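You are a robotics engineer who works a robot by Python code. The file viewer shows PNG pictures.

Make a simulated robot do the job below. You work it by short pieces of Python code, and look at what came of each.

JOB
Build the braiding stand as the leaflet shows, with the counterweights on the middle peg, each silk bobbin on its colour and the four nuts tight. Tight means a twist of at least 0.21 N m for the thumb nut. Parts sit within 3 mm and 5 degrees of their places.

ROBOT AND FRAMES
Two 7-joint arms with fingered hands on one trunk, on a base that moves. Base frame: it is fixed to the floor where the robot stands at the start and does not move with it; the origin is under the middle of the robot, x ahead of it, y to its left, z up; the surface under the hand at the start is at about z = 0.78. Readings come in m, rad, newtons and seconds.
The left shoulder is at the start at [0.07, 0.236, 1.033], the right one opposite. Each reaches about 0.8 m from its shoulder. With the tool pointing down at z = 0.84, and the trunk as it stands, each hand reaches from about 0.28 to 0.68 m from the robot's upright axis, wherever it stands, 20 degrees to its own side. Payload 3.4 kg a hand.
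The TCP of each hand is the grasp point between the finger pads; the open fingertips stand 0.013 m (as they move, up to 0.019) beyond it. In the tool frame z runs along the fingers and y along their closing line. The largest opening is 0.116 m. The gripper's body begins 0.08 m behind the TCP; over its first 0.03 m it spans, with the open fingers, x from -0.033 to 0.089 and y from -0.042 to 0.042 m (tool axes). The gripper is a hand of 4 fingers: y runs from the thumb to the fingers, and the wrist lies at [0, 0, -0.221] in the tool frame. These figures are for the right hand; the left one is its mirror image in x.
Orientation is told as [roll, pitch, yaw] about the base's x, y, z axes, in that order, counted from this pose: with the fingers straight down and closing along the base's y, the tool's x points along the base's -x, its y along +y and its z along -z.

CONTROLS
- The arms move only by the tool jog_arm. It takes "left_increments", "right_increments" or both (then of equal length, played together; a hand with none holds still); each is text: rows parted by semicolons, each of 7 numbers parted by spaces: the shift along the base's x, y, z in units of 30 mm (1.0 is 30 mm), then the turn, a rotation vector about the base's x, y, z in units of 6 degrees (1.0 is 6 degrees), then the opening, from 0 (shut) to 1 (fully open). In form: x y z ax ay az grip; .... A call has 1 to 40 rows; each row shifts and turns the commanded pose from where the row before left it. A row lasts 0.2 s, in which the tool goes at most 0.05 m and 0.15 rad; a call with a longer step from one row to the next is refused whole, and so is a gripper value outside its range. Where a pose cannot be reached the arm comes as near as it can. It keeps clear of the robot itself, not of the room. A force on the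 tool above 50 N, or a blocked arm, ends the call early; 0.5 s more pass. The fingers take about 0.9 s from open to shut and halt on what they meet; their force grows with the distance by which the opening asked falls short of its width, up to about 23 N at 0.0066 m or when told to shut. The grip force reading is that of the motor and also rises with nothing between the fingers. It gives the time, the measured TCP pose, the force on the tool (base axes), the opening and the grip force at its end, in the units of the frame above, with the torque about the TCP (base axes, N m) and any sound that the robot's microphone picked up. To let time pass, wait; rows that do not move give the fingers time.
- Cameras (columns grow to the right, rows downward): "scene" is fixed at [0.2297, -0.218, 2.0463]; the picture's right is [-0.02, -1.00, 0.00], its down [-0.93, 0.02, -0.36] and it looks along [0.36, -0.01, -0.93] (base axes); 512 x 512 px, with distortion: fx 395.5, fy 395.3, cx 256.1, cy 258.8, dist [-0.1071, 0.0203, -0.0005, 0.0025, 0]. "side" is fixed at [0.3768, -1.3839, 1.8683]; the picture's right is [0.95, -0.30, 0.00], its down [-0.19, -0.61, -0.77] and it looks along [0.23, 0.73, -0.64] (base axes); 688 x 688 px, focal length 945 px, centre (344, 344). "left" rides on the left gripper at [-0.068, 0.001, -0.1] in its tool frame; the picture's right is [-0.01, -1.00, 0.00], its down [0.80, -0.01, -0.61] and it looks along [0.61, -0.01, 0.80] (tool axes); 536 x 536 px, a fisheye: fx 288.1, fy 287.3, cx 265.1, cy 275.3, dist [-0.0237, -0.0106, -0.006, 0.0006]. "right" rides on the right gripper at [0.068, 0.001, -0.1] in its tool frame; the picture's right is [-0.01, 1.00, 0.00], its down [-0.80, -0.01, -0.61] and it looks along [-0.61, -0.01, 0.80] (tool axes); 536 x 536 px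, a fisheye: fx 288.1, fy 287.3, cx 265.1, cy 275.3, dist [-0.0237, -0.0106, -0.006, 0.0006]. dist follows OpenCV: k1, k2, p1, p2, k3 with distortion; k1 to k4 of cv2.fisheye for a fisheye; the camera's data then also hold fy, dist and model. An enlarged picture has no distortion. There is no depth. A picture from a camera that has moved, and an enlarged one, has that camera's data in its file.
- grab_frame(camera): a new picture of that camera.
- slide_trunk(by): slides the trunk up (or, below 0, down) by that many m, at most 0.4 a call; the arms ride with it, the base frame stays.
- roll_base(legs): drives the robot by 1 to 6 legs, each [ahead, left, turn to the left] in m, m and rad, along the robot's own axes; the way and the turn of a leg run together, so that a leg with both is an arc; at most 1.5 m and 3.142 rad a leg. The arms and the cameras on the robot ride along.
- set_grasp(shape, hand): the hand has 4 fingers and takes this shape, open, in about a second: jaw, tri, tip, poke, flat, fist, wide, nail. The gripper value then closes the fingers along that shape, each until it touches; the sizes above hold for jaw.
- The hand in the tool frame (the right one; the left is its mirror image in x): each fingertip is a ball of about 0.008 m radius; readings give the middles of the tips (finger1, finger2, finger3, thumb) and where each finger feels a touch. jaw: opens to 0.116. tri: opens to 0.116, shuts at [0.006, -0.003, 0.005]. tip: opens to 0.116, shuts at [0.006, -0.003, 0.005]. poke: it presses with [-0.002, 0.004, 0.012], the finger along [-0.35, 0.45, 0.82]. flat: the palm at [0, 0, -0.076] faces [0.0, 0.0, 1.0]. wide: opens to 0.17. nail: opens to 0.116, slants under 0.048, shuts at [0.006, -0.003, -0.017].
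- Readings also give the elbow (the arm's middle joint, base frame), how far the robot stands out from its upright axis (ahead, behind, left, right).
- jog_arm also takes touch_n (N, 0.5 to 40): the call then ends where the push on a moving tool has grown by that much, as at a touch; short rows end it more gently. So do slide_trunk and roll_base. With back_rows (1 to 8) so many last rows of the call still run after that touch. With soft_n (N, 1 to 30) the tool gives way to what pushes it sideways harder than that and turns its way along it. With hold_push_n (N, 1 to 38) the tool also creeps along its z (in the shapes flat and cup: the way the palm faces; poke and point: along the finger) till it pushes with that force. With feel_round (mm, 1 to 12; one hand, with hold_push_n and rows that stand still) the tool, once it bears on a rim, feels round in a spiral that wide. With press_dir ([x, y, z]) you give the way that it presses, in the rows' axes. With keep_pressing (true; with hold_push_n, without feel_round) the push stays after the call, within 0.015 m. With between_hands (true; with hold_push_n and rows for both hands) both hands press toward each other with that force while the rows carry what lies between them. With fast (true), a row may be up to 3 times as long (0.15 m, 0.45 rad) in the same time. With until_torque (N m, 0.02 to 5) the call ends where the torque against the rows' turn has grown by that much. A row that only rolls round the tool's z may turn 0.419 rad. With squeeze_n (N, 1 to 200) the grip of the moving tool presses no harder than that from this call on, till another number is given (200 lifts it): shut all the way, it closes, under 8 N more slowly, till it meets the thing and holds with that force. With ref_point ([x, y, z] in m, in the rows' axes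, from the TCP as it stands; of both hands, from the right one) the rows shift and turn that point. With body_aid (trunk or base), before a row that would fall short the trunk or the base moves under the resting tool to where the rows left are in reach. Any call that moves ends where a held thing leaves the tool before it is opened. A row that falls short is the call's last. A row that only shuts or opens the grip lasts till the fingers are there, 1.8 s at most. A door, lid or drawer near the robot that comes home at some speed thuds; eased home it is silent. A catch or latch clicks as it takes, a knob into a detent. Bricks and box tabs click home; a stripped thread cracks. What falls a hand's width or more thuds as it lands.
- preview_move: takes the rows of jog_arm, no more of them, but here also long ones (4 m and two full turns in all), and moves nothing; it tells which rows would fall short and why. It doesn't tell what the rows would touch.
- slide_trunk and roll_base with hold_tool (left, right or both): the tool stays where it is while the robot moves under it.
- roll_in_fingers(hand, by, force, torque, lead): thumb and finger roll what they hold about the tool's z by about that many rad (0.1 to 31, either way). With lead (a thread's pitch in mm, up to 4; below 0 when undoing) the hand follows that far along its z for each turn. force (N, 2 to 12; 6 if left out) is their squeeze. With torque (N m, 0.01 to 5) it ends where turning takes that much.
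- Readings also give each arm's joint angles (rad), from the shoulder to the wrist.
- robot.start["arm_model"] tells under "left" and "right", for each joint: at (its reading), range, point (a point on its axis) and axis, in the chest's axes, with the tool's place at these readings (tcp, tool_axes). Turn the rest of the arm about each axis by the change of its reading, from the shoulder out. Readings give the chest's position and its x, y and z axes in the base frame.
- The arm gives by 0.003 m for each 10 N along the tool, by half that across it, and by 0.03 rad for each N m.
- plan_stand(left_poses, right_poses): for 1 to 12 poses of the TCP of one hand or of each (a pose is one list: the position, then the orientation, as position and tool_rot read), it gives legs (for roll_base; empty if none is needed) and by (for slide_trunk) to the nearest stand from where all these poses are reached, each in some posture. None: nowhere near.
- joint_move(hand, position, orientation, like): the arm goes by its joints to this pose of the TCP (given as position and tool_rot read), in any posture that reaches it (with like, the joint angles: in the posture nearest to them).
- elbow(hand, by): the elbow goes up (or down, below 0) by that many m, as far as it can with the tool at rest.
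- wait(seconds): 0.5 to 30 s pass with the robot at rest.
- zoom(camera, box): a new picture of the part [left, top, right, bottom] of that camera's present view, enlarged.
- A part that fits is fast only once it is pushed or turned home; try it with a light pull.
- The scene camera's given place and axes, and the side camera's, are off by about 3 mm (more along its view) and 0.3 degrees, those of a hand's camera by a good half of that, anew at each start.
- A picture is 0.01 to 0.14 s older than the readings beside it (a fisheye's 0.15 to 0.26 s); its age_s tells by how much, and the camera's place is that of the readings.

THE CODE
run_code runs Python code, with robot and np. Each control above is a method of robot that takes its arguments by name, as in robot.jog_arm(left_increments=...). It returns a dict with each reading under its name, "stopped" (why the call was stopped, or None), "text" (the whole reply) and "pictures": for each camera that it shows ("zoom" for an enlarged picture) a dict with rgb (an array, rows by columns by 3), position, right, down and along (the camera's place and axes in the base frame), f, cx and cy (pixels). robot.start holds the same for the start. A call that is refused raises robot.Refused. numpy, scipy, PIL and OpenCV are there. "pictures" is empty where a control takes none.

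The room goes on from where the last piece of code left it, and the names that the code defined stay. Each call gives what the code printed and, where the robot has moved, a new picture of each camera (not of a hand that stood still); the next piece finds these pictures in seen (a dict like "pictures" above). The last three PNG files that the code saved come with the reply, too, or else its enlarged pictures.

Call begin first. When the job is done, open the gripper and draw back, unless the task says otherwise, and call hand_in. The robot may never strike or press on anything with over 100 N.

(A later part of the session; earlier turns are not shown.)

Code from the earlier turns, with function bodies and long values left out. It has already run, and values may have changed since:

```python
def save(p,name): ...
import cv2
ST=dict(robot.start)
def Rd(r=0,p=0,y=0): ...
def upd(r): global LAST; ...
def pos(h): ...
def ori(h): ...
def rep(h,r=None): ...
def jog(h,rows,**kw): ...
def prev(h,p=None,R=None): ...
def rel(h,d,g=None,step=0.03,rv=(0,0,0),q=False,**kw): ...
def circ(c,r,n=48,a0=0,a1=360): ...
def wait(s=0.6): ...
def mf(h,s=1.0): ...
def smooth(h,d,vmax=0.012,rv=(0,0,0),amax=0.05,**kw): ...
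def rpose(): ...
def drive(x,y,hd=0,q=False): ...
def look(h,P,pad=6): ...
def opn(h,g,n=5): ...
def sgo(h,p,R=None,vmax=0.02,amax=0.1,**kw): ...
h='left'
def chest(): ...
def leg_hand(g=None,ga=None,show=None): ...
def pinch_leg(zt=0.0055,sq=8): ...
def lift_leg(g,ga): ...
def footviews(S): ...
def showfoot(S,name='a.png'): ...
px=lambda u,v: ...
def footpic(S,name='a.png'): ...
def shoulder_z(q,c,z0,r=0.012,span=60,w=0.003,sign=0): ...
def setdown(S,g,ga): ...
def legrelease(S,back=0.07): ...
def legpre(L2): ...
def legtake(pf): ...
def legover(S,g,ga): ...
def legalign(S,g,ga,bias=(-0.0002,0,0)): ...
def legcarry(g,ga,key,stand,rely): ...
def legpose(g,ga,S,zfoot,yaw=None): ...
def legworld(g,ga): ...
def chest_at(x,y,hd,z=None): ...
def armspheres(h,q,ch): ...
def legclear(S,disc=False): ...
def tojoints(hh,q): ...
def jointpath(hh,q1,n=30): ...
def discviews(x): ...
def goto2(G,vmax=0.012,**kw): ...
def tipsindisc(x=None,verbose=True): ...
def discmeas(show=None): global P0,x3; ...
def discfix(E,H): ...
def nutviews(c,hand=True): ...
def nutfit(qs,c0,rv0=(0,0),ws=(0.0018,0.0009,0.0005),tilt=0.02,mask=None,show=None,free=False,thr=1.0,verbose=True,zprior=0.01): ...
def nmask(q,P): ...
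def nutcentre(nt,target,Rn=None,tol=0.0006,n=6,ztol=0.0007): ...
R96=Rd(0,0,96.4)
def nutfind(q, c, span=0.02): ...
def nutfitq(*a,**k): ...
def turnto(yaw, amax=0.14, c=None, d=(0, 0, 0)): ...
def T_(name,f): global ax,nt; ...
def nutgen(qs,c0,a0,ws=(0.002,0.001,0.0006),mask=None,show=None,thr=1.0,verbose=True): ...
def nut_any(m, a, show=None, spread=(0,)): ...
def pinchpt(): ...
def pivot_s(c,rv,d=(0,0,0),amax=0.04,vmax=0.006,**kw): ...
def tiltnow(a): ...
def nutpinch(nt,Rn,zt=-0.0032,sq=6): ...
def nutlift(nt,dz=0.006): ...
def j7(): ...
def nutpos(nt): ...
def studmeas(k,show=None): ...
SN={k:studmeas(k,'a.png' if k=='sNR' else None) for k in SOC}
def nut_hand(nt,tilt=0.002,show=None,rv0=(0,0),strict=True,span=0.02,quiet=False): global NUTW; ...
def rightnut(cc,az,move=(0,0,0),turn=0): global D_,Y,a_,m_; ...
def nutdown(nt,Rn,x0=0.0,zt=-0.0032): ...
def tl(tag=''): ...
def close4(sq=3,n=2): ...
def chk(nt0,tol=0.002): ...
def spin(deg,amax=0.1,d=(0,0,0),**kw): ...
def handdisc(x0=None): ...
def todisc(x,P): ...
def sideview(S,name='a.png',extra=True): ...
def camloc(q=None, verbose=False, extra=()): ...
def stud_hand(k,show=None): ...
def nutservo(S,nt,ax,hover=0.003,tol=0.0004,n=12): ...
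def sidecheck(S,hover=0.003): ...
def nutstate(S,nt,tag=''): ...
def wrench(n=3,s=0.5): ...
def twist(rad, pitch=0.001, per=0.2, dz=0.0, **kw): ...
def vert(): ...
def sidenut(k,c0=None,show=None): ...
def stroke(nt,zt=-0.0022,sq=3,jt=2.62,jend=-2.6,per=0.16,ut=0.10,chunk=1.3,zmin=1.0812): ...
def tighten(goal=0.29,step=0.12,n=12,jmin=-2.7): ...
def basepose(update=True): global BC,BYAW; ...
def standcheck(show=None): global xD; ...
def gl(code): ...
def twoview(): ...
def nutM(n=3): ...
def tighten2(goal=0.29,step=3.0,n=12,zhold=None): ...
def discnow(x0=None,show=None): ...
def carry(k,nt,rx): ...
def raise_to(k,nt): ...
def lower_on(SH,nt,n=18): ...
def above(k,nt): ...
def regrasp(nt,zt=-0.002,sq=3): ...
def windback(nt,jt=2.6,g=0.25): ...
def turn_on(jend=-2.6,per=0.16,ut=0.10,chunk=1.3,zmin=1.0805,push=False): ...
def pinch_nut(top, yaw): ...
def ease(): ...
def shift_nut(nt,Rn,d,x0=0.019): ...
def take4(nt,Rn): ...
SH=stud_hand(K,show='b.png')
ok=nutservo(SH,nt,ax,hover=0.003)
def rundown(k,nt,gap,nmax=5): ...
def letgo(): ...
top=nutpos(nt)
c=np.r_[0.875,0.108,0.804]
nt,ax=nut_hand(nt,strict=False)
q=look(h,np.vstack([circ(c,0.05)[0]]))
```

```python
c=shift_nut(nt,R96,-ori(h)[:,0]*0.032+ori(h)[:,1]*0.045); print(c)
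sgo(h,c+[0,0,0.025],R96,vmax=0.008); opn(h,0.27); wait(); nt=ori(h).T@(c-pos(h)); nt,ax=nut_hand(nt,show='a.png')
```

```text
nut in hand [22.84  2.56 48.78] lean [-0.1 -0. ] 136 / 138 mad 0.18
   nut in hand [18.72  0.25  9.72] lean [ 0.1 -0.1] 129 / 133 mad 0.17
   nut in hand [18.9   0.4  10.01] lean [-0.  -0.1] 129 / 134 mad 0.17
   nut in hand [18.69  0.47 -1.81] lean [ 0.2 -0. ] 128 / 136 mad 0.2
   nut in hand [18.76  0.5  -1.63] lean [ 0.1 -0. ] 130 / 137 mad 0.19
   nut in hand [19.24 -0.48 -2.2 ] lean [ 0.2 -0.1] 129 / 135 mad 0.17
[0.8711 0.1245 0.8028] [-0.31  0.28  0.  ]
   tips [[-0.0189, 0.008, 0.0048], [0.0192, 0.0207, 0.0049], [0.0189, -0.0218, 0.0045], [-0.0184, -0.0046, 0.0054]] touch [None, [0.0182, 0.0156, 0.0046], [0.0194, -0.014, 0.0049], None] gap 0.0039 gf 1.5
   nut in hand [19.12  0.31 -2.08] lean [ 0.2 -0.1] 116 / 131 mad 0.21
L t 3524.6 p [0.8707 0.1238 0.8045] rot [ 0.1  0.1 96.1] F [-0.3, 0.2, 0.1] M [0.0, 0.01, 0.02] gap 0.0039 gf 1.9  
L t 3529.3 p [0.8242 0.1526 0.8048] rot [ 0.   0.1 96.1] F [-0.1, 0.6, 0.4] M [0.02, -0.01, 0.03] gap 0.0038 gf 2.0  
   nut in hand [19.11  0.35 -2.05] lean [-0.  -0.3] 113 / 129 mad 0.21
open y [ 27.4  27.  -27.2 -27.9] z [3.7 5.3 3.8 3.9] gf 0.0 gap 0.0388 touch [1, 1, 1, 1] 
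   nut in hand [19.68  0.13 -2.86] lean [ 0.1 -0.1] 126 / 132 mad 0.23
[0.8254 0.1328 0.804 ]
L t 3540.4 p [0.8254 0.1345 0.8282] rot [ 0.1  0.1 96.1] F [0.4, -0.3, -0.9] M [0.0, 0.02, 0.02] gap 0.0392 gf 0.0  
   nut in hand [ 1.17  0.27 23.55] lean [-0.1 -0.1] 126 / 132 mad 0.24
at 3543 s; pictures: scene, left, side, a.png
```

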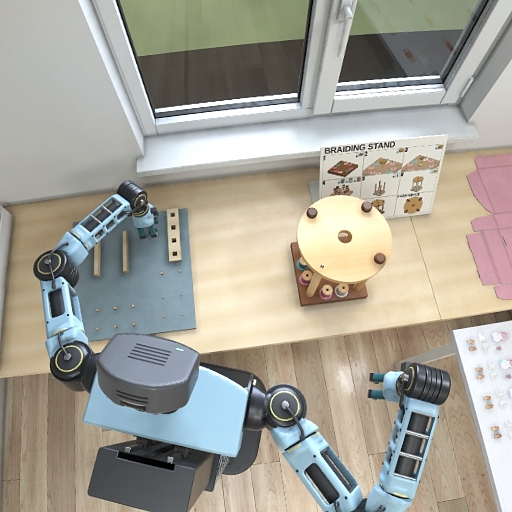

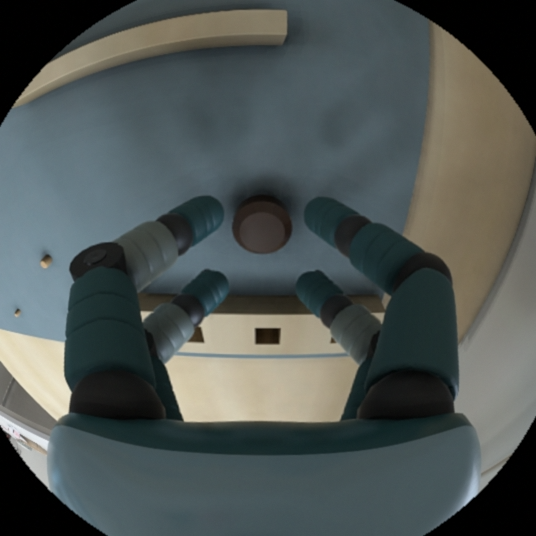

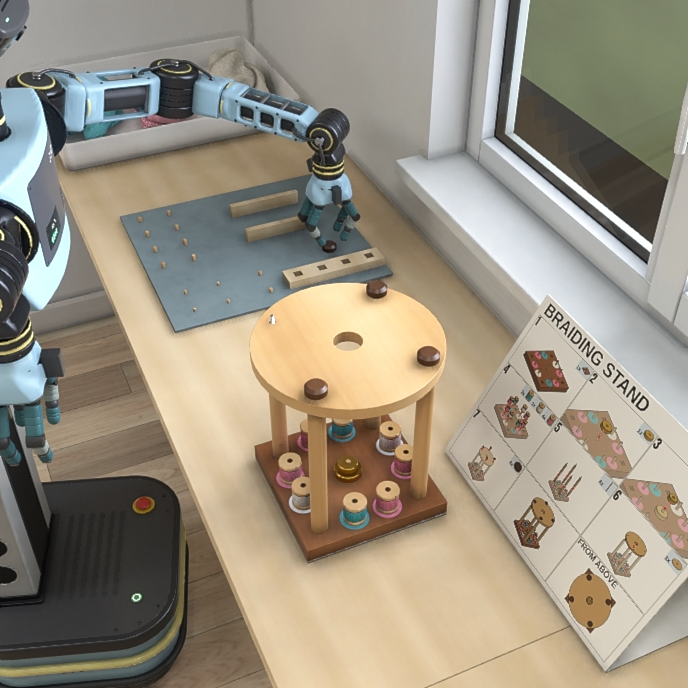

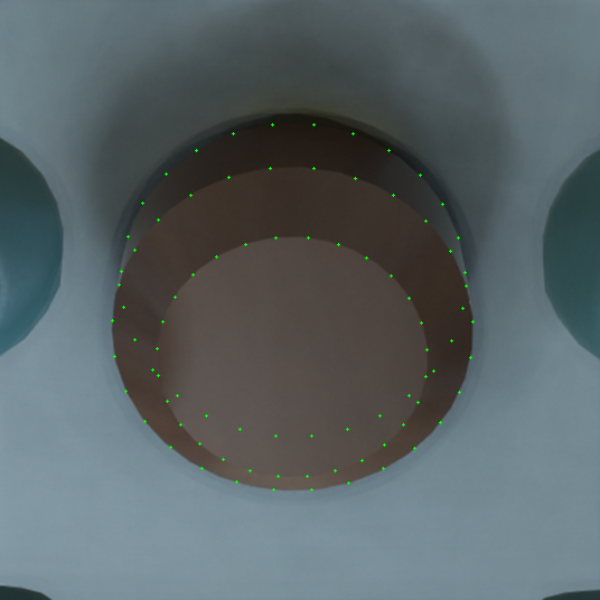

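```python
nt,ax=take4(nt,R96)
sgo(h,np.r_[0.755,-0.065,0.842],ori(h),vmax=0.008); nt,ax=chk(nt)
drive(0.18,-0.21,0); nt,ax=chk(nt); rep(h); tl(); print(ST['left_joint angles'])
K='sNL'; SN[K]=studmeas(K); print(SN[K])
```

```text
nut in hand [ 1.21  0.29 23.65] lean [-0.1 -0.1] 125 / 131 mad 0.21
   nut in hand [-1.66 -0.46 10.65] lean [-0.1 -0.1] 126 / 133 mad 0.24
   nut in hand [-0.02  0.42  9.73] lean [-0.  -0.1] 127 / 134 mad 0.18
   nut in hand [-0.09  0.4   9.66] lean [-0.  -0.1] 126 / 133 mad 0.22
   nut in hand [-0.38  0.89 -1.07] lean [-0. -0.] 127 / 133 mad 0.21
   nut in hand [ 0.29 -0.24 -2.56] lean [ 0.  -0.2] 126 / 132 mad 0.19
   nut in hand [ 0.23 -0.24 -2.53] lean [-0.  -0.2] 125 / 132 mad 0.19
[0.8248 0.1323 0.8015] [-0.13 -0.13 -0.11]
1 N y [ 10.5  10.3 -10.3  -7.1] z [5.1 5.1 5.1 5.4] gf 0.9 gap 0.0007 touch [1, 1, 1, 1] 
   nut in hand [ 0.37  0.76 -2.07] lean [-0.3 -0.2] 86 / 98 mad 0.26
L t 3559.0 p [0.8244 0.1323 0.8068] rot [ 0.1  0.1 96.1] F [0.2, 0.3, -0.3] M [-0.01, -0.01, -0.01] gap 0.0007 gf 1.0  
   nut in hand [ 0.38  0.77 -2.07] lean [-0.3 -0.6] 86 / 97 mad 0.22
L t 3560.6 p [0.8238 0.1325 0.8192] rot [ 0.   0.2 96.1] F [-0.7, 0.4, 0.0] M [0.02, 0.01, -0.03] gap 0.0007 gf 1.4  
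   nut in hand [ 0.44  0.8  -1.93] lean [-0.3 -0.6] 87 / 97 mad 0.24
L t 3563.4 p [0.8261 0.132  0.8439] rot [ 0.   0.1 96.1] F [-0.2, 0.1, 0.7] M [0.0, 0.0, 0.0] gap 0.0007 gf 1.3  
   nut in hand [ 0.44  0.81 -1.98] lean [-0.3 -0.7] 85 / 97 mad 0.25
lifted y [ 10.5  10.3 -10.3  -7.1] z [5.1 5.1 5.1 5.4] gf 1.1 gap 0.0007 touch [1, 1, 1, 1] 
L t 3570.3 p [ 0.7548 -0.0661  0.8427] rot [ 0.1  0.1 96.1] F [0.3, -0.5, 0.4] M [-0.01, -0.01, -0.01] gap 0.0007 gf 1.4  
   nut in hand [ 0.41  0.76 -2.09] lean [-0.3 -0.8] 83 / 97 mad 0.3
robot [ 0.2012 -0.2018 -0.005 ] 
   nut in hand [ 0.48  0.76 -1.99] lean [-0.2 -0.8] 86 / 97 mad 0.22
L t 3573.8 p [ 0.7421 -0.1306  0.842 ] rot [  0.1   0.  107.8] F [0.0, 0.1, -0.1] M [0.03, 0.02, -0.04] gap 0.0007 gf 1.2  
 y [ 10.5  10.3 -10.3  -7.1] z [5.1 5.1 5.1 5.4] gf 1.2 gap 0.0007 touch [1, 1, 1, 1] 
[1.353, 0.326, -1.501, 1.232, -1.765, 1.499, 1.216]
   leg [ 0.5872 -0.399 ] lean deg [-0.   -0.01] r 3.00 [16, 24] mad 0.43
[ 0.5872 -0.399   1.077 ]
at 3574 s; pictures: scene, right, left, side, 6345_zoom.png, 6347_zoom.png, 6349_zoom.png
```

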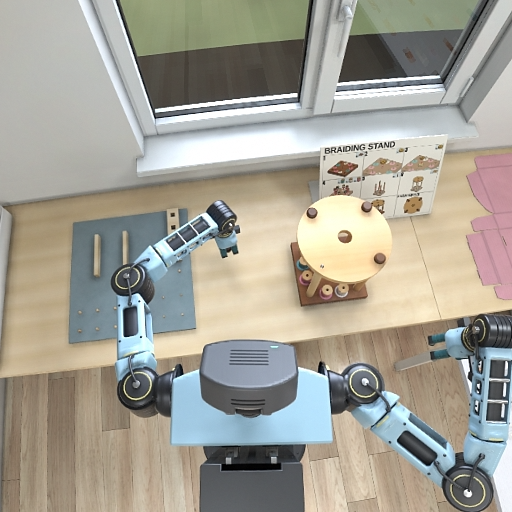

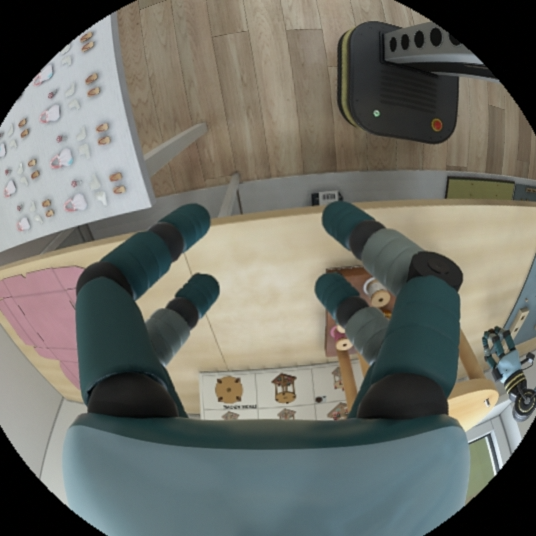

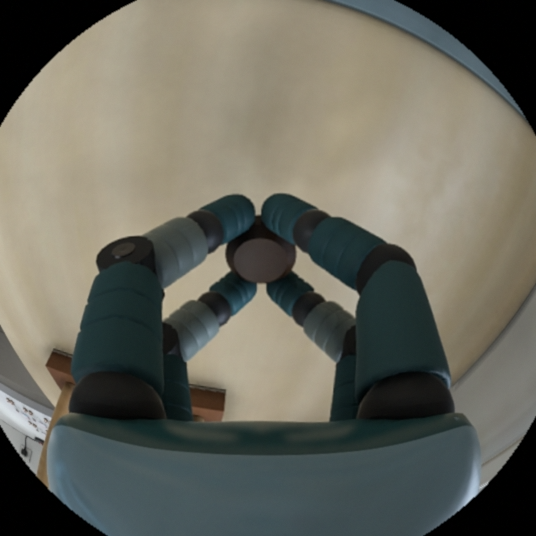

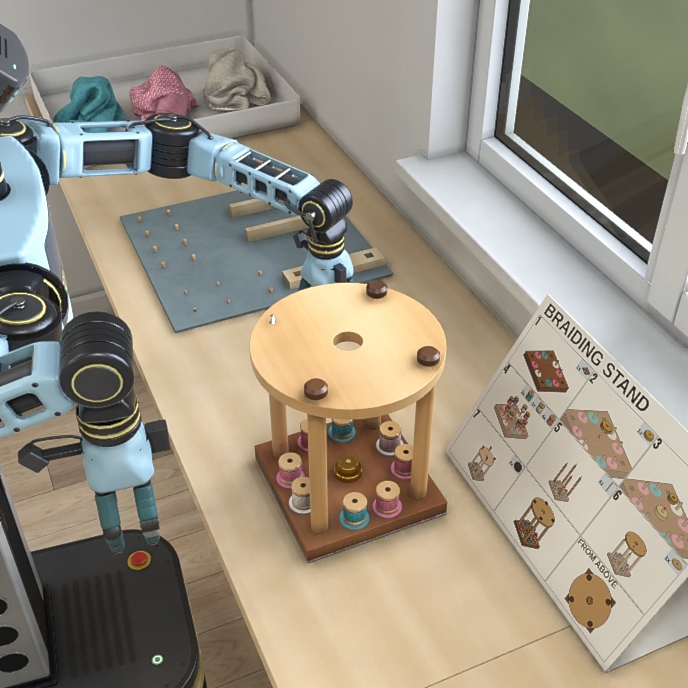

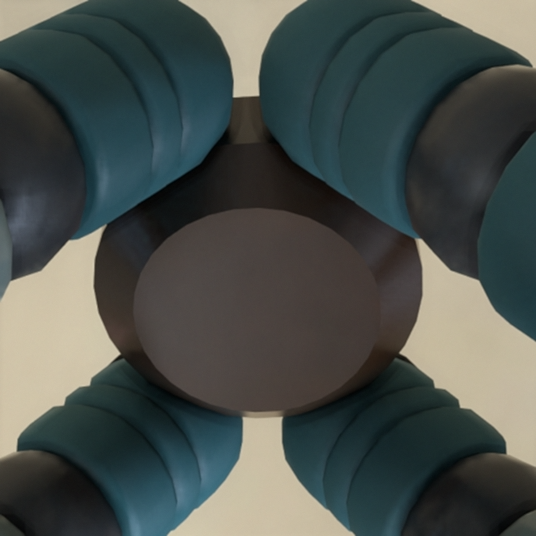

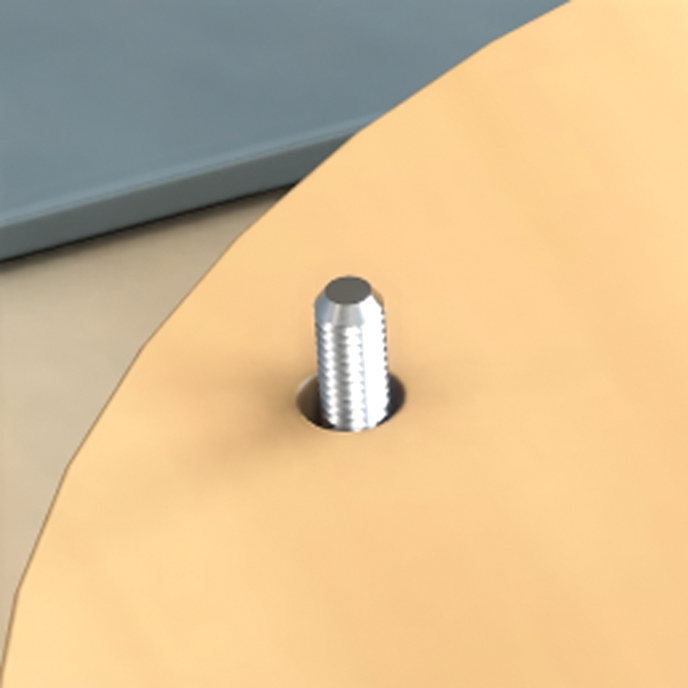

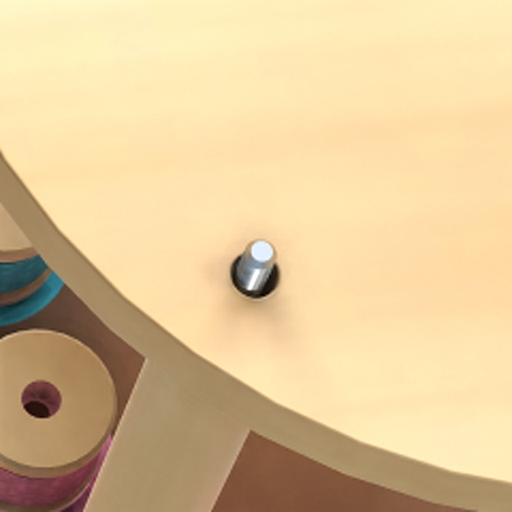

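```python
r=spin(np.degrees(2.4-j7()),amax=0.1); nt,ax=chk(nt)
smooth(h,[0,0,0.7985-pos(h)[2]],vmax=0.004,touch_n=3)
for i in range(10):
    F=mf(h,0.5)
    if F[2]>0.8: break
    rel(h,[0,0,-0.0008],q=True)
print(pos(h),F); opn(h,0.27,8); tl('open'); wait(); nt,ax=nut_hand(nt); Rn=Rd(0,0,np.degrees(ST['left_tool_rot'][2]))
rel(h,[0,0,0.012],q=True); nt=nt+[0,0,0.012]
nt=nutdown(nt,Rn,zt=-0.0036); print(pos(h),mf(h)); opn(h,0.17)
for i in range(3): jog(h,[[0,0,0,0,0,0,0]]*4,squeeze_n=1)
tl('1 N'); wait(); nt,ax=nut_hand(nt,tilt=0.1); twoview()
```

```text
nut in hand [ 0.43  0.74 -2.12] lean [-0.1 -0.8] 87 / 95 mad 0.21
L t 3580.8 p [ 0.7418 -0.1302  0.7978] rot [  0.2   0.1 175.6] F [-0.1, 0.2, -0.1] M [-0.02, -0.01, 0.01] gap 0.0007 gf 1.0  
[ 0.7415 -0.1299  0.7947] [ 0.48 -0.74  3.48]
open y [ 21.8  21.7 -22.1 -24.4] z [4.1 3.6 3.7 3.8] gf 0.5 gap 0.0322 touch [1, 1, 0, 1] 
   nut in hand [ 0.61  0.31 -2.96] lean [ 0.1 -0.2] 128 / 131 mad 0.22
L t 3591.7 p [ 0.7417 -0.1294  0.8018] rot [  0.2   0.1 175.6] F [0.5, 0.6, 0.2] M [0.02, -0.02, 0.04] gap 0.0327 gf 0.0 STOP: stopped in row 1 (left hand): the held thing left the tool; the commanded pose is now the measured one
   nut in hand [0.27 0.54 4.71] lean [ 0.  -0.3] 127 / 132 mad 0.19
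   nut in hand [0.06 0.95 9.85] lean [ 0.  -0.3] 126 / 132 mad 0.2
   nut in hand [0.16 0.93 9.89] lean [ 0.  -0.3] 126 / 132 mad 0.23
   nut in hand [-0.66 -0.42 -0.3 ] lean [ 0.2 -0.3] 127 / 132 mad 0.21
   nut in hand [-0.71 -0.35 -0.33] lean [ 0.  -0.3] 128 / 133 mad 0.19
   nut in hand [ 0.27 -0.92 -1.45] lean [ 0.1 -0.3] 130 / 133 mad 0.21
   nut in hand [ 0.46 -0.68 -2.28] lean [ 0.1 -0.3] 130 / 134 mad 0.22
   nut in hand [ 0.45 -0.66 -2.4 ] lean [ 0.1 -0.3] 128 / 133 mad 0.2
   nut in hand [-0.22  0.4  -2.86] lean [ 0.1 -0.2] 127 / 130 mad 0.21
[ 0.7417 -0.1296  0.7949] [-0.18  0.11  4.05]
1 N y [11.8 10.7 -8.4 -6.2] z [3.5 5.  5.4 5. ] gf 0.5 gap 0.0019 touch [1, 1, 1, 1] 
   nut in hand [-0.13  1.14 -2.44] lean [ 0.2 -0.1] 88 / 97 mad 0.22
at 3607 s; pictures: scene, left, side, a.png
```

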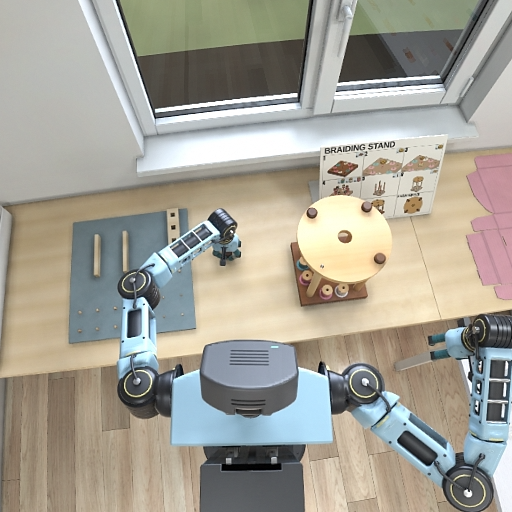

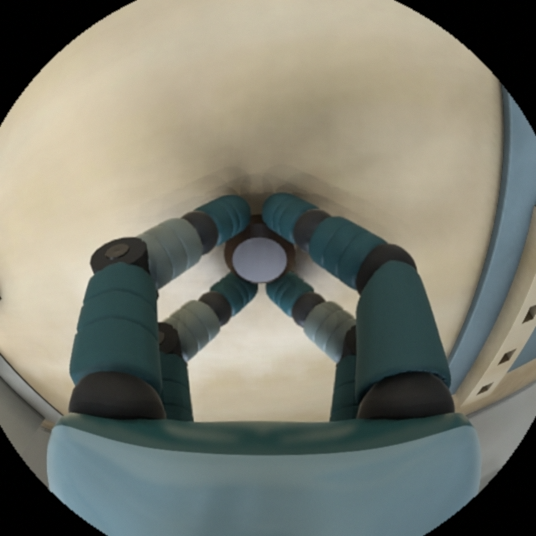

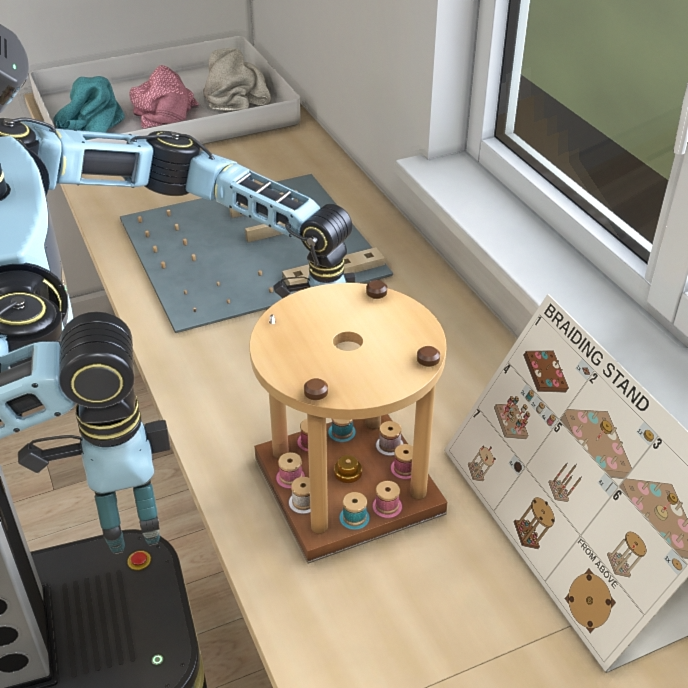

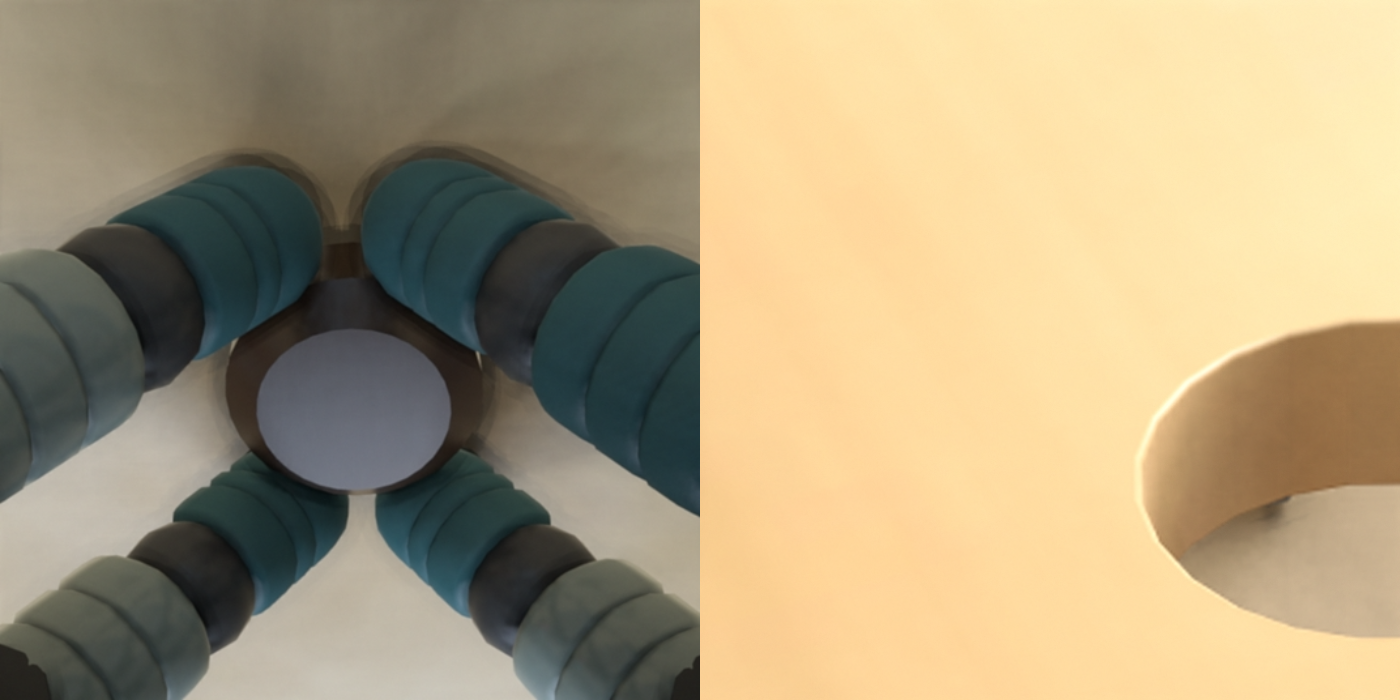

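```python
for dy in(-9,-9,-9):
    opn(h,0.25); rel(h,[0,0,0.003],q=True); spin(dy); Rn=Rd(0,0,np.degrees(ST['left_tool_rot'][2])); wait(); nt,ax=nut_hand(nt+[0,0,0.003],quiet=True)
    nt=nutcentre(nt,np.array([0,0,-0.0026]),Rn,tol=0.0006,ztol=0.0005,n=6); print(mf(h,0.5)); opn(h,0.17)
    for i in range(3): jog(h,[[0,0,0,0,0,0,0]]*4,squeeze_n=1)
    tl('1 N'); tp=np.array(ST['left_fingertips']); print('   mean |y|',abs(tp[:,1]).mean()); wait(); nt,ax=nut_hand(nt,tilt=0.1)
    if ST['left_finger_gap']>0.0045: break
twoview()
```

```text
nut in hand [ 1.74 -0.15  0.62] lean [0.3 0.1] 129 / 133 mad 0.21
   nut in hand [-0.23  0.62 -2.59] lean [0.3 0.1] 129 / 133 mad 0.23
   nut in hand [-0.23  0.63 -2.59] lean [0.3 0.1] 128 / 131 mad 0.2
   nut in hand [-0.35 -0.6  -2.62] lean [0.4 0.1] 128 / 133 mad 0.16
   nut in hand [-0.37 -0.63 -2.63] lean [0.4 0. ] 128 / 133 mad 0.2
   nut in hand [-0.4  -0.62 -2.67] lean [0.3 0. ] 128 / 133 mad 0.19
[0.17 0.46 2.37]
1 N y [ 15.4  14.  -14.7 -15. ] z [3.3 4.3 4.6 3. ] gf 1.1 gap 0.0149 touch [0, 0, 0, 1] 
   mean |y| 0.014775
   nut in hand [-0.23 -0.38 -2.96] lean [0.6 0.2] 114 / 120 mad 0.18
at 3624 s; pictures: scene, left, side, a.png
```

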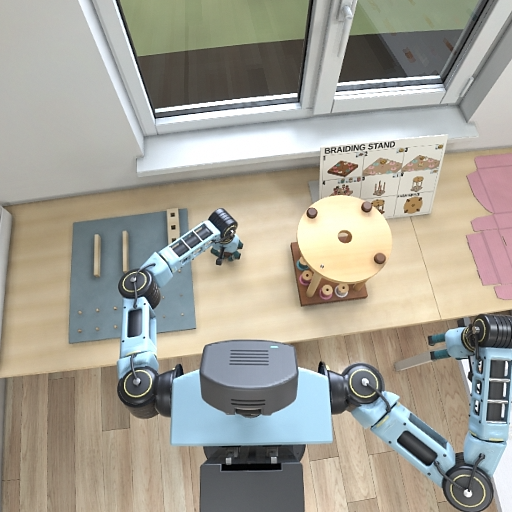

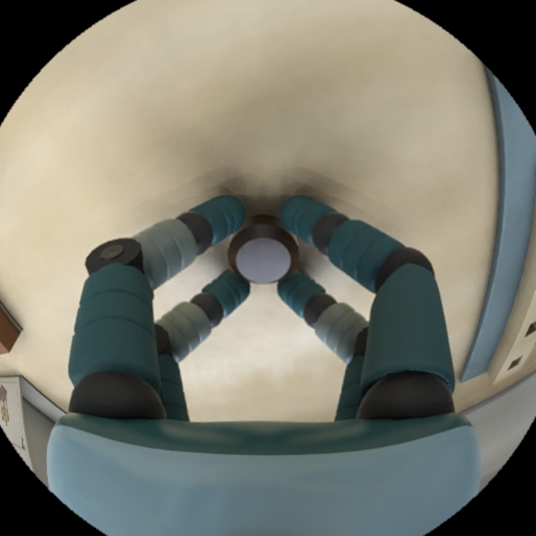

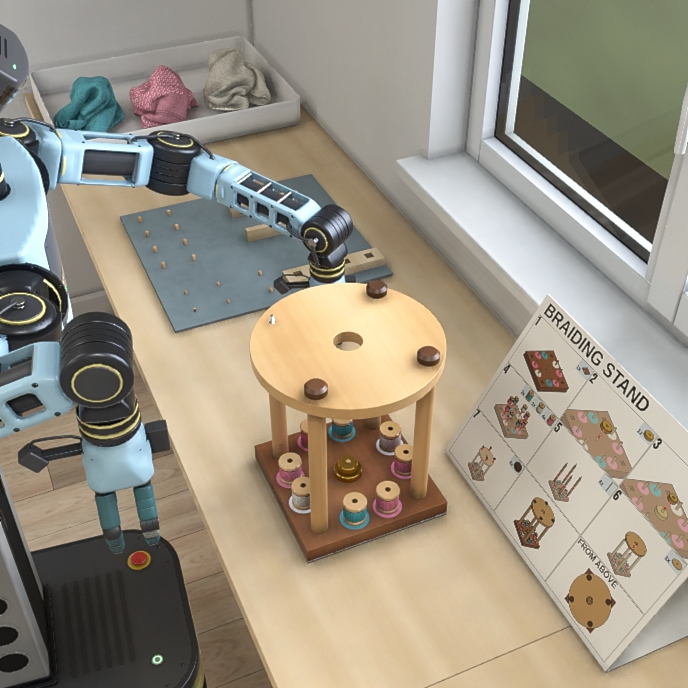

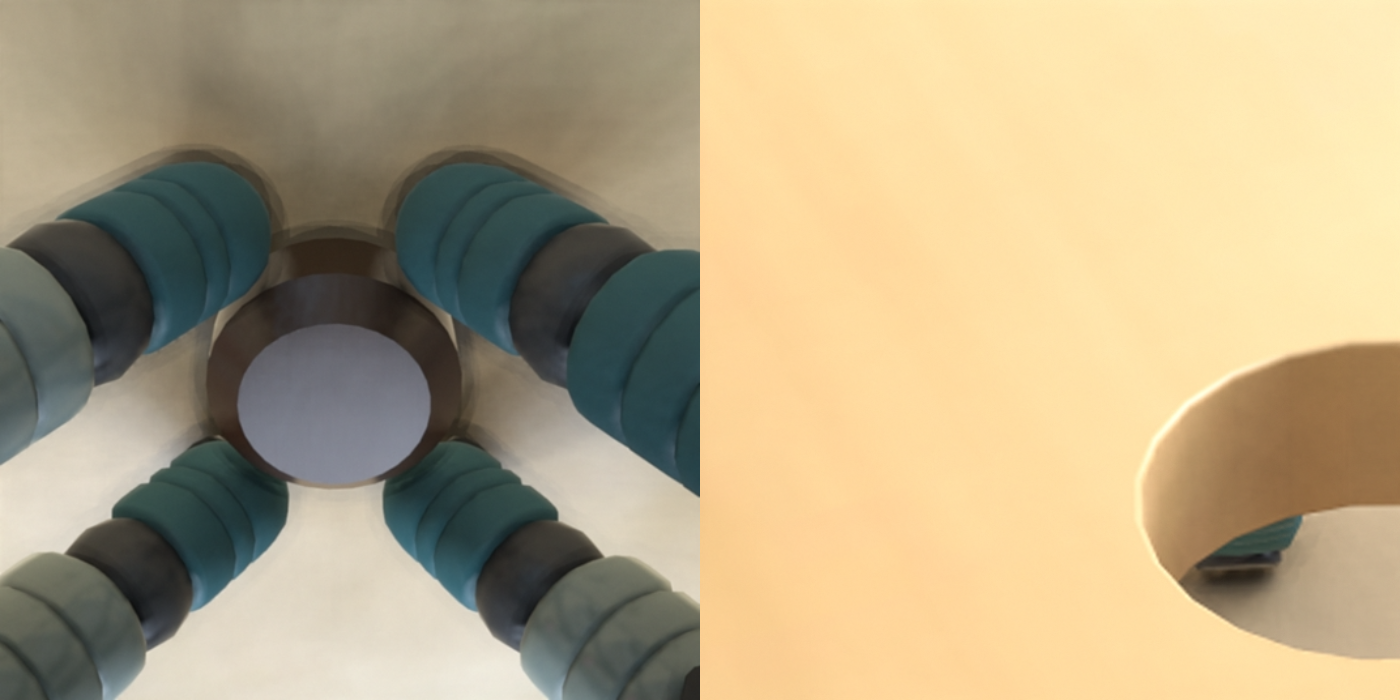

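```python
print(LAST.get('left_touch'),mf(h,0.5))
for i in range(4):
    rel(h,[0,0,0.0004],q=True); jog(h,[[0,0,0,0,0,0,0]]*5,squeeze_n=1); tl('1 N'); print(mf(h,0.5),pos(h))
    t_=LAST.get('left_touch') or [None]
    if all(v is not None for v in t_) and abs(np.array(ST['left_fingertips'])[:,1]).mean()<0.0125: break
nt,ax=nut_hand(nt,tilt=0.1); print(LAST.get('left_touch')); twoview()
```

```text
[None, None, None, [-0.0149, -0.0155, 0.0142]] [0.38 0.61 1.03]
1 N y [ 15.4  14.  -14.7 -15. ] z [3.3 4.3 4.6 3. ] gf 1.1 gap 0.0148 touch [0, 0, 0, 1] 
[ 0.35 -0.1   0.79] [ 0.7427 -0.1288  0.7951]
1 N y [ 15.4  14.  -14.7 -15. ] z [3.3 4.3 4.6 3. ] gf 1.0 gap 0.0148 touch [0, 0, 0, 1] 
[ 0.08 -0.15  1.17] [ 0.7427 -0.1288  0.7951]
L t 3629.4 p [ 0.7421 -0.1278  0.7935] rot [ -0.1  -0.3 166.6] F [-0.2, -0.4, 0.1] M [-0.04, -0.03, -0.01] gap 0.0144 gf 0.8 STOP: stopped in row 1 (left hand): the held thing left the tool; the commanded pose is now the measured one
1 N y [ 10.3   8.5 -10.2  -8.3] z [5.2 5.2 5.3 5.6] gf 1.2 gap 0.0003 touch [1, 1, 1, 1] 
[-0.3  -0.27  2.44] [ 0.7423 -0.1295  0.794 ]
   nut in hand [ 0.17 -0.12 -1.94] lean [-0.3 -0. ] 87 / 96 mad 0.22
[[-0.0133, 0.0067, 0.0059], [0.0166, 0.0078, 0.0086], [0.0137, -0.0051, 0.0062], [-0.0138, -0.0058, 0.0051]]
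at 3631 s; pictures: scene, left, side, a.png
```

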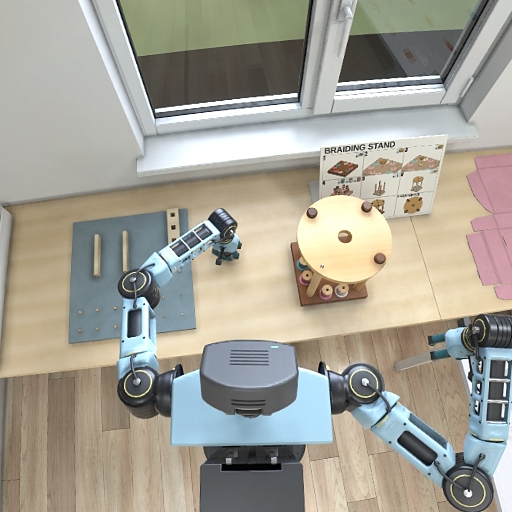

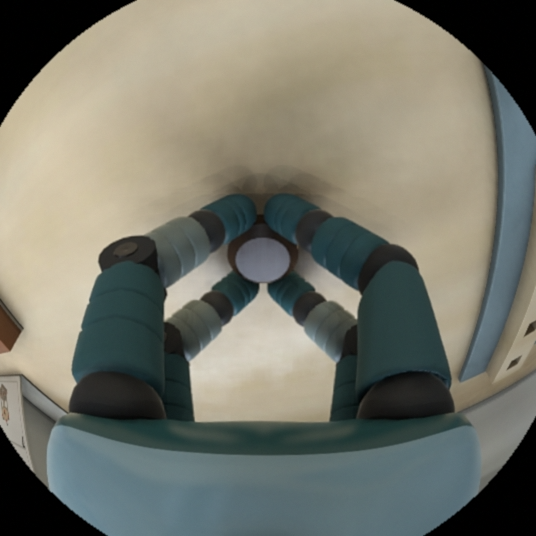

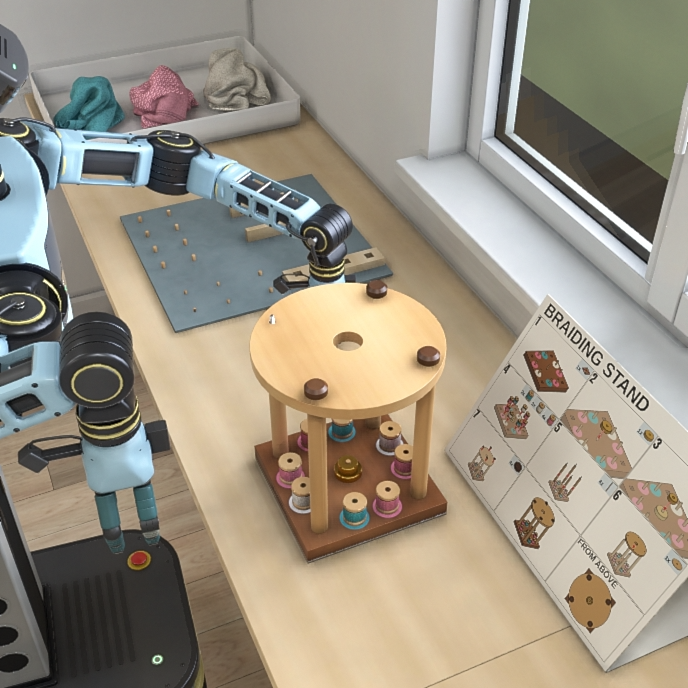

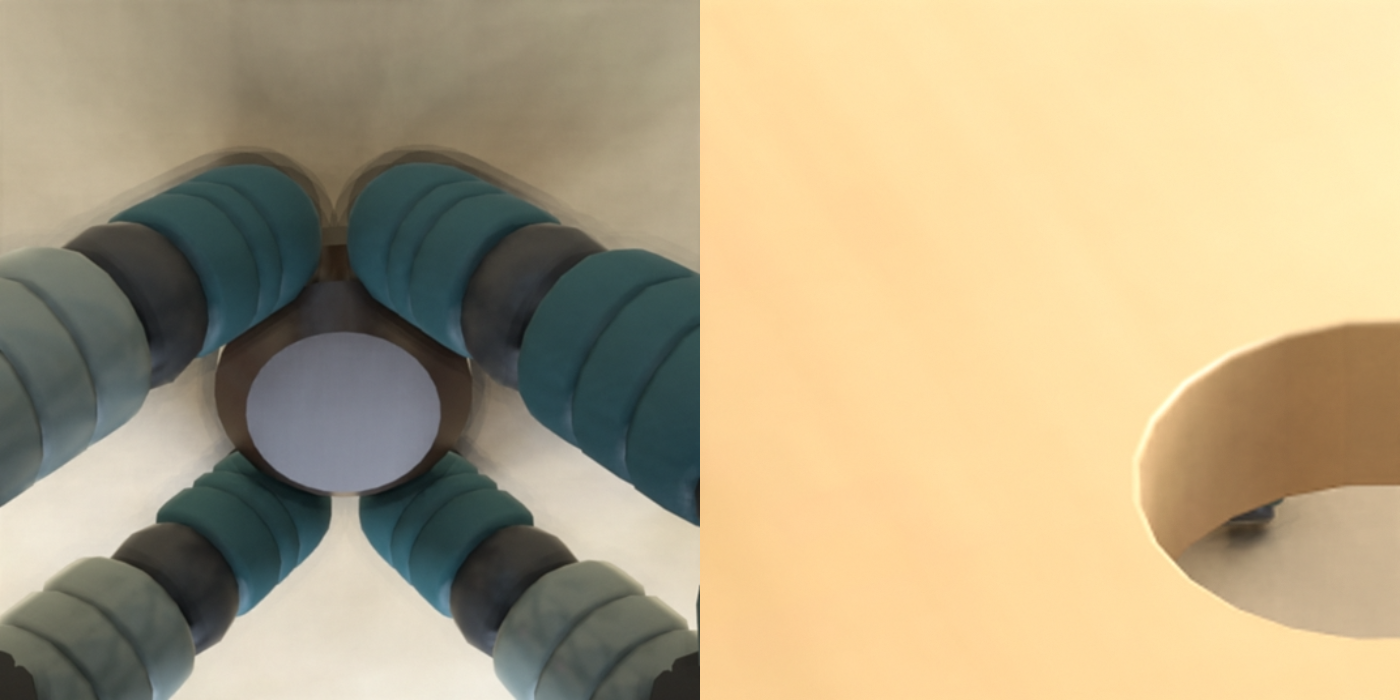

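```python
opn(h,0.2); rel(h,[0,0,0.0012],q=True); wait(); nt,ax=nut_hand(nt); print(mf(h,0.5),LAST.get('left_touch'))
for i in range(3): jog(h,[[0,0,0,0,0,0,0.025]]*4,squeeze_n=1); tl('g 0.025')
nt,ax=nut_hand(nt,tilt=0.1); print(LAST.get('left_touch'))
r=smooth(h,[0,0,0.005],vmax=0.002); wait(); nt,ax=nut_hand(nt,tilt=0.1); tl(); print(LAST.get('left_touch')); twoview()
```

```text
nut in hand [ 0.41 -0.1  -1.99] lean [0.5 0.1] 130 / 137 mad 0.21
[-0.07  0.25  0.2 ] None
g 0.025 y [ 11.   12.  -11.3  -9.4] z [3.8 4.6 4.4 5.2] gf 0.8 gap 0.0043 touch [1, 1, 1, 1] 
g 0.025 y [ 11.   12.  -11.3  -9.4] z [3.8 4.6 4.4 5.2] gf 0.7 gap 0.0043 touch [1, 1, 1, 1] 
g 0.025 y [ 11.   12.  -11.3  -9.4] z [3.8 4.6 4.4 5.2] gf 1.5 gap 0.0043 touch [1, 1, 1, 1] 
   nut in hand [ 0.61  0.41 -2.3 ] lean [0.6 0.3] 92 / 104 mad 0.23
[[-0.0127, 0.007, 0.0035], [0.0116, 0.0093, 0.0049], [0.0134, -0.0066, 0.0042], [-0.0136, -0.0061, 0.0052]]
L t 3639.1 p [ 0.7402 -0.1278  0.8003] rot [ -0.1  -0.3 166.7] F [0.5, 0.2, -0.1] M [0.03, 0.0, 0.01] gap 0.0043 gf 1.1  
   nut in hand [ 0.66  0.41 -2.24] lean [0.6 0.3] 94 / 102 mad 0.24
 y [ 11.   12.  -11.3  -9.4] z [3.8 4.6 4.4 5.2] gf 1.4 gap 0.0043 touch [1, 1, 1, 1] 
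[[-0.0129, 0.0071, 0.0039], [0.0116, 0.0085, 0.0053], [0.0135, -0.0071, 0.0045], [-0.0132, -0.0061, 0.0047]]
at 3640 s; pictures: scene, left, side, a.png
```

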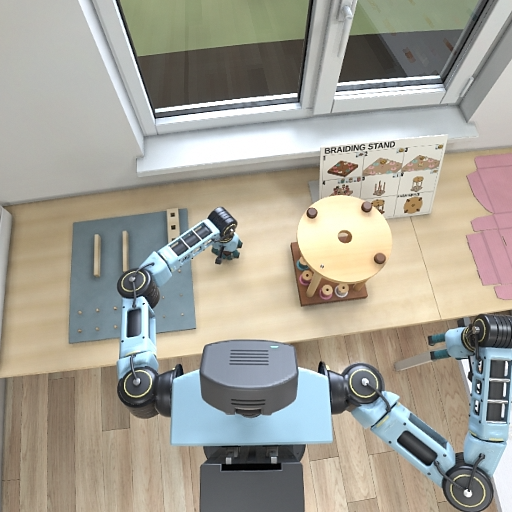

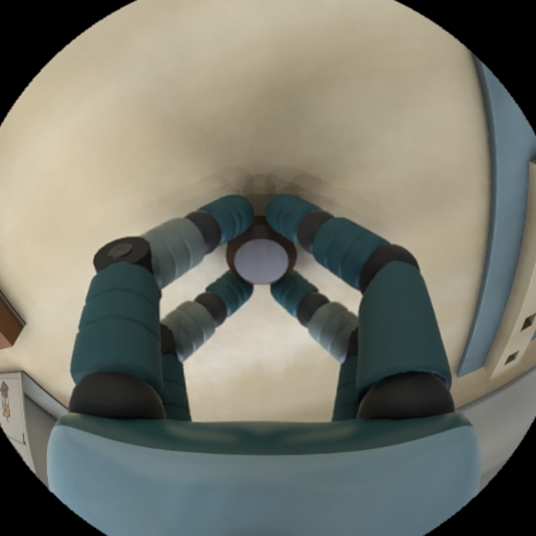

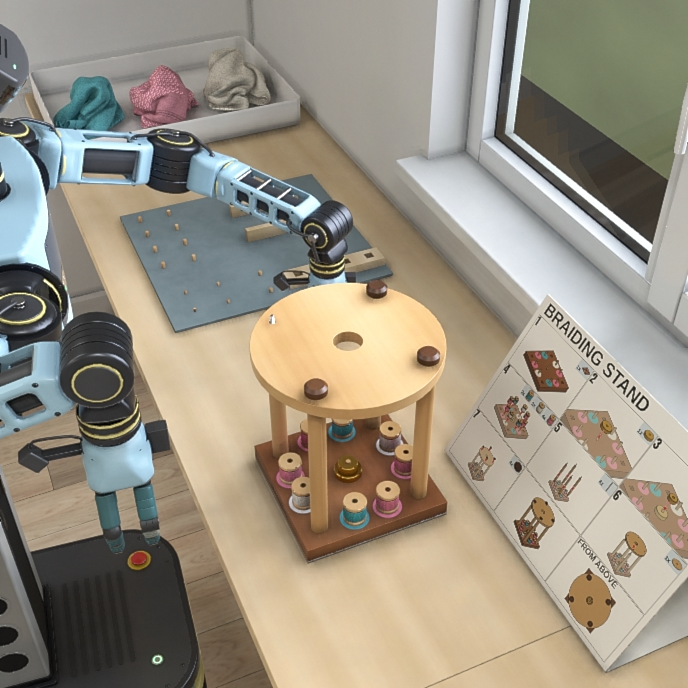

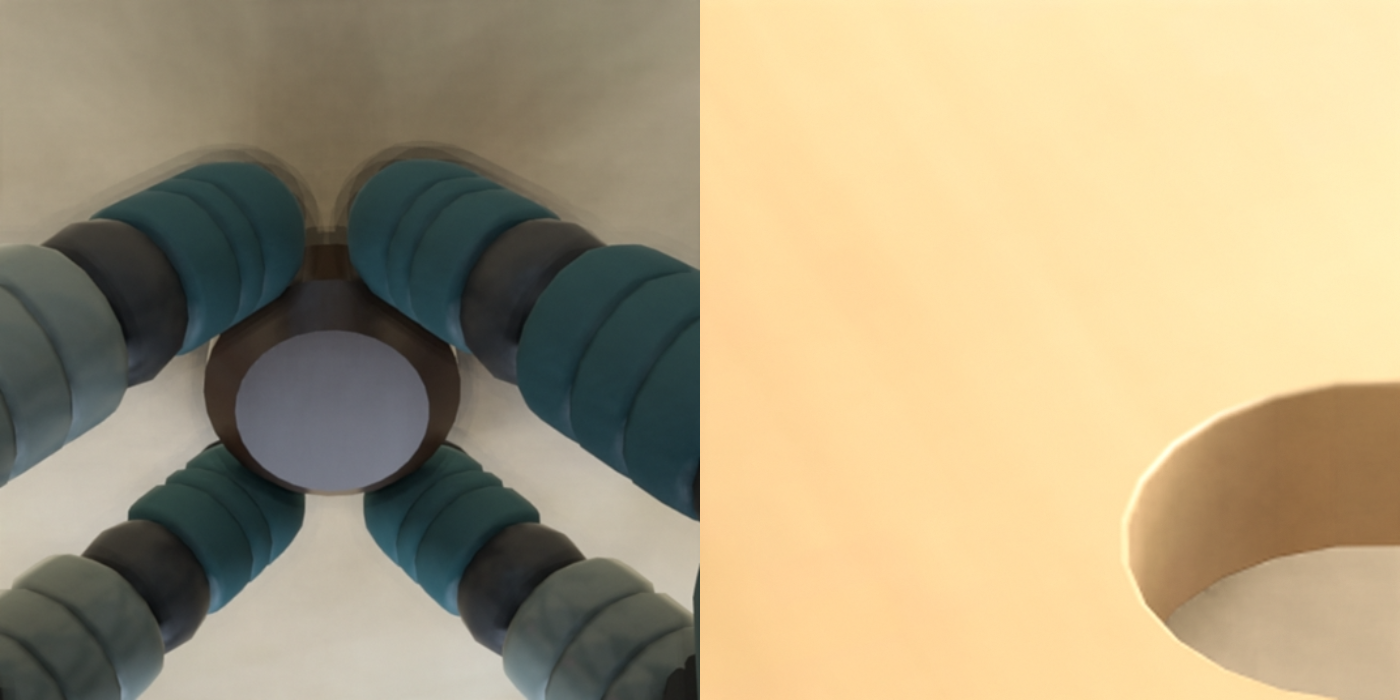

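```python
smooth(h,[0,0,0.012],vmax=0.004); nt,ax=chk(nt)
K='sNL'; nt,ax,tgt=raise_to(K,nt)
hr=pos(h)[:2]-rpose()[:2]; print(tgt-hr); drive(tgt[0]-hr[0],tgt[1]-hr[1]); nt,ax=chk(nt); rep(h); tl()
sgo(h,np.r_[tgt,1.111],ori(h),vmax=0.004); nt,ax=chk(nt)
SH=stud_hand(K,show='b.png'); print(SH); assert np.linalg.norm(SH-SN[K])<0.0015
ok=nutservo(SH,nt,ax,hover=0.003,tol=0.0005,n=8); print(ok); nt,ax,b=nutstate(SH,nt)
d,q=sidecheck(SN[K])
```

```text
L t 3640.9 p [ 0.7421 -0.1295  0.8126] rot [ -0.1  -0.4 166.5] F [-0.5, -0.3, 0.3] M [0.03, 0.0, -0.01] gap 0.0042 gf 1.2  
   nut in hand [ 0.7   0.43 -2.14] lean [0.6 0.4] 96 / 101 mad 0.21
   nut in hand [ 0.66  0.43 -2.23] lean [0.7 0.3] 98 / 105 mad 0.19
j7 2.388
L t 3645.5 p [ 0.73   -0.1259  0.8597] rot [ -0.2  -0.5 177.2] F [0.8, 0.6, -0.9] M [-0.01, -0.04, 0.01] gap 0.0042 gf 1.0  
   nut in hand [ 0.69  0.46 -2.17] lean [0.6 0.3] 96 / 103 mad 0.2
L t 3663.3 p [ 0.7298 -0.1268  1.1277] rot [ -0.2  -0.5 177.2] F [0.0, 0.0, 0.1] M [-0.03, 0.01, -0.03] gap 0.0042 gf 1.1  
   nut in hand [ 0.67  0.46 -2.25] lean [0.7 0.3] 99 / 104 mad 0.19
 y [ 11.   12.  -11.3  -9.4] z [3.8 4.6 4.4 5.2] gf 0.4 gap 0.0042 touch [1, 1, 1, 1] 
[ 0.0765 -0.4751]
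robot [ 0.0757 -0.4731  0.005 ] 
   nut in hand [ 0.64  0.46 -2.3 ] lean [0.7 0.4] 95 / 103 mad 0.23
L t 3667.4 p [ 0.6078 -0.3947  1.1282] rot [ -0.4  -0.6 177.7] F [-0.5, 0.0, -0.2] M [0.02, -0.01, -0.03] gap 0.0042 gf 0.9  
 y [ 11.   12.  -11.3  -9.4] z [3.8 4.6 4.4 5.2] gf 0.9 gap 0.0042 touch [1, 1, 1, 1] 
L t 3669.4 p [ 0.6034 -0.4006  1.1107] rot [ -0.4  -0.6 177.7] F [-0.1, -0.5, -0.1] M [-0.03, -0.03, 0.0] gap 0.0042 gf 0.5  
   nut in hand [ 0.66  0.45 -2.28] lean [0.8 0.4] 97 / 103 mad 0.22
   camloc [-0.45  0.05 -1.21] [ 0.07  0.   -0.  ] 63 mad 0.37
   stud by hand cam minus fixed cams [-0.87  1.27  0.  ] r 1.96 40
[ 0.5864 -0.3978  1.077 ]
Traceback (most recent call last):
  File "code223", line 5, in <module>
    SH=stud_hand(K,show='b.png'); print(SH); assert np.linalg.norm(SH-SN[K])<0.0015
                                                    ^^^^^^^^^^^^^^^^^^^^^^^^^^^^^^^
AssertionError
at 3670 s; pictures: scene, right, left, side, b.png
```

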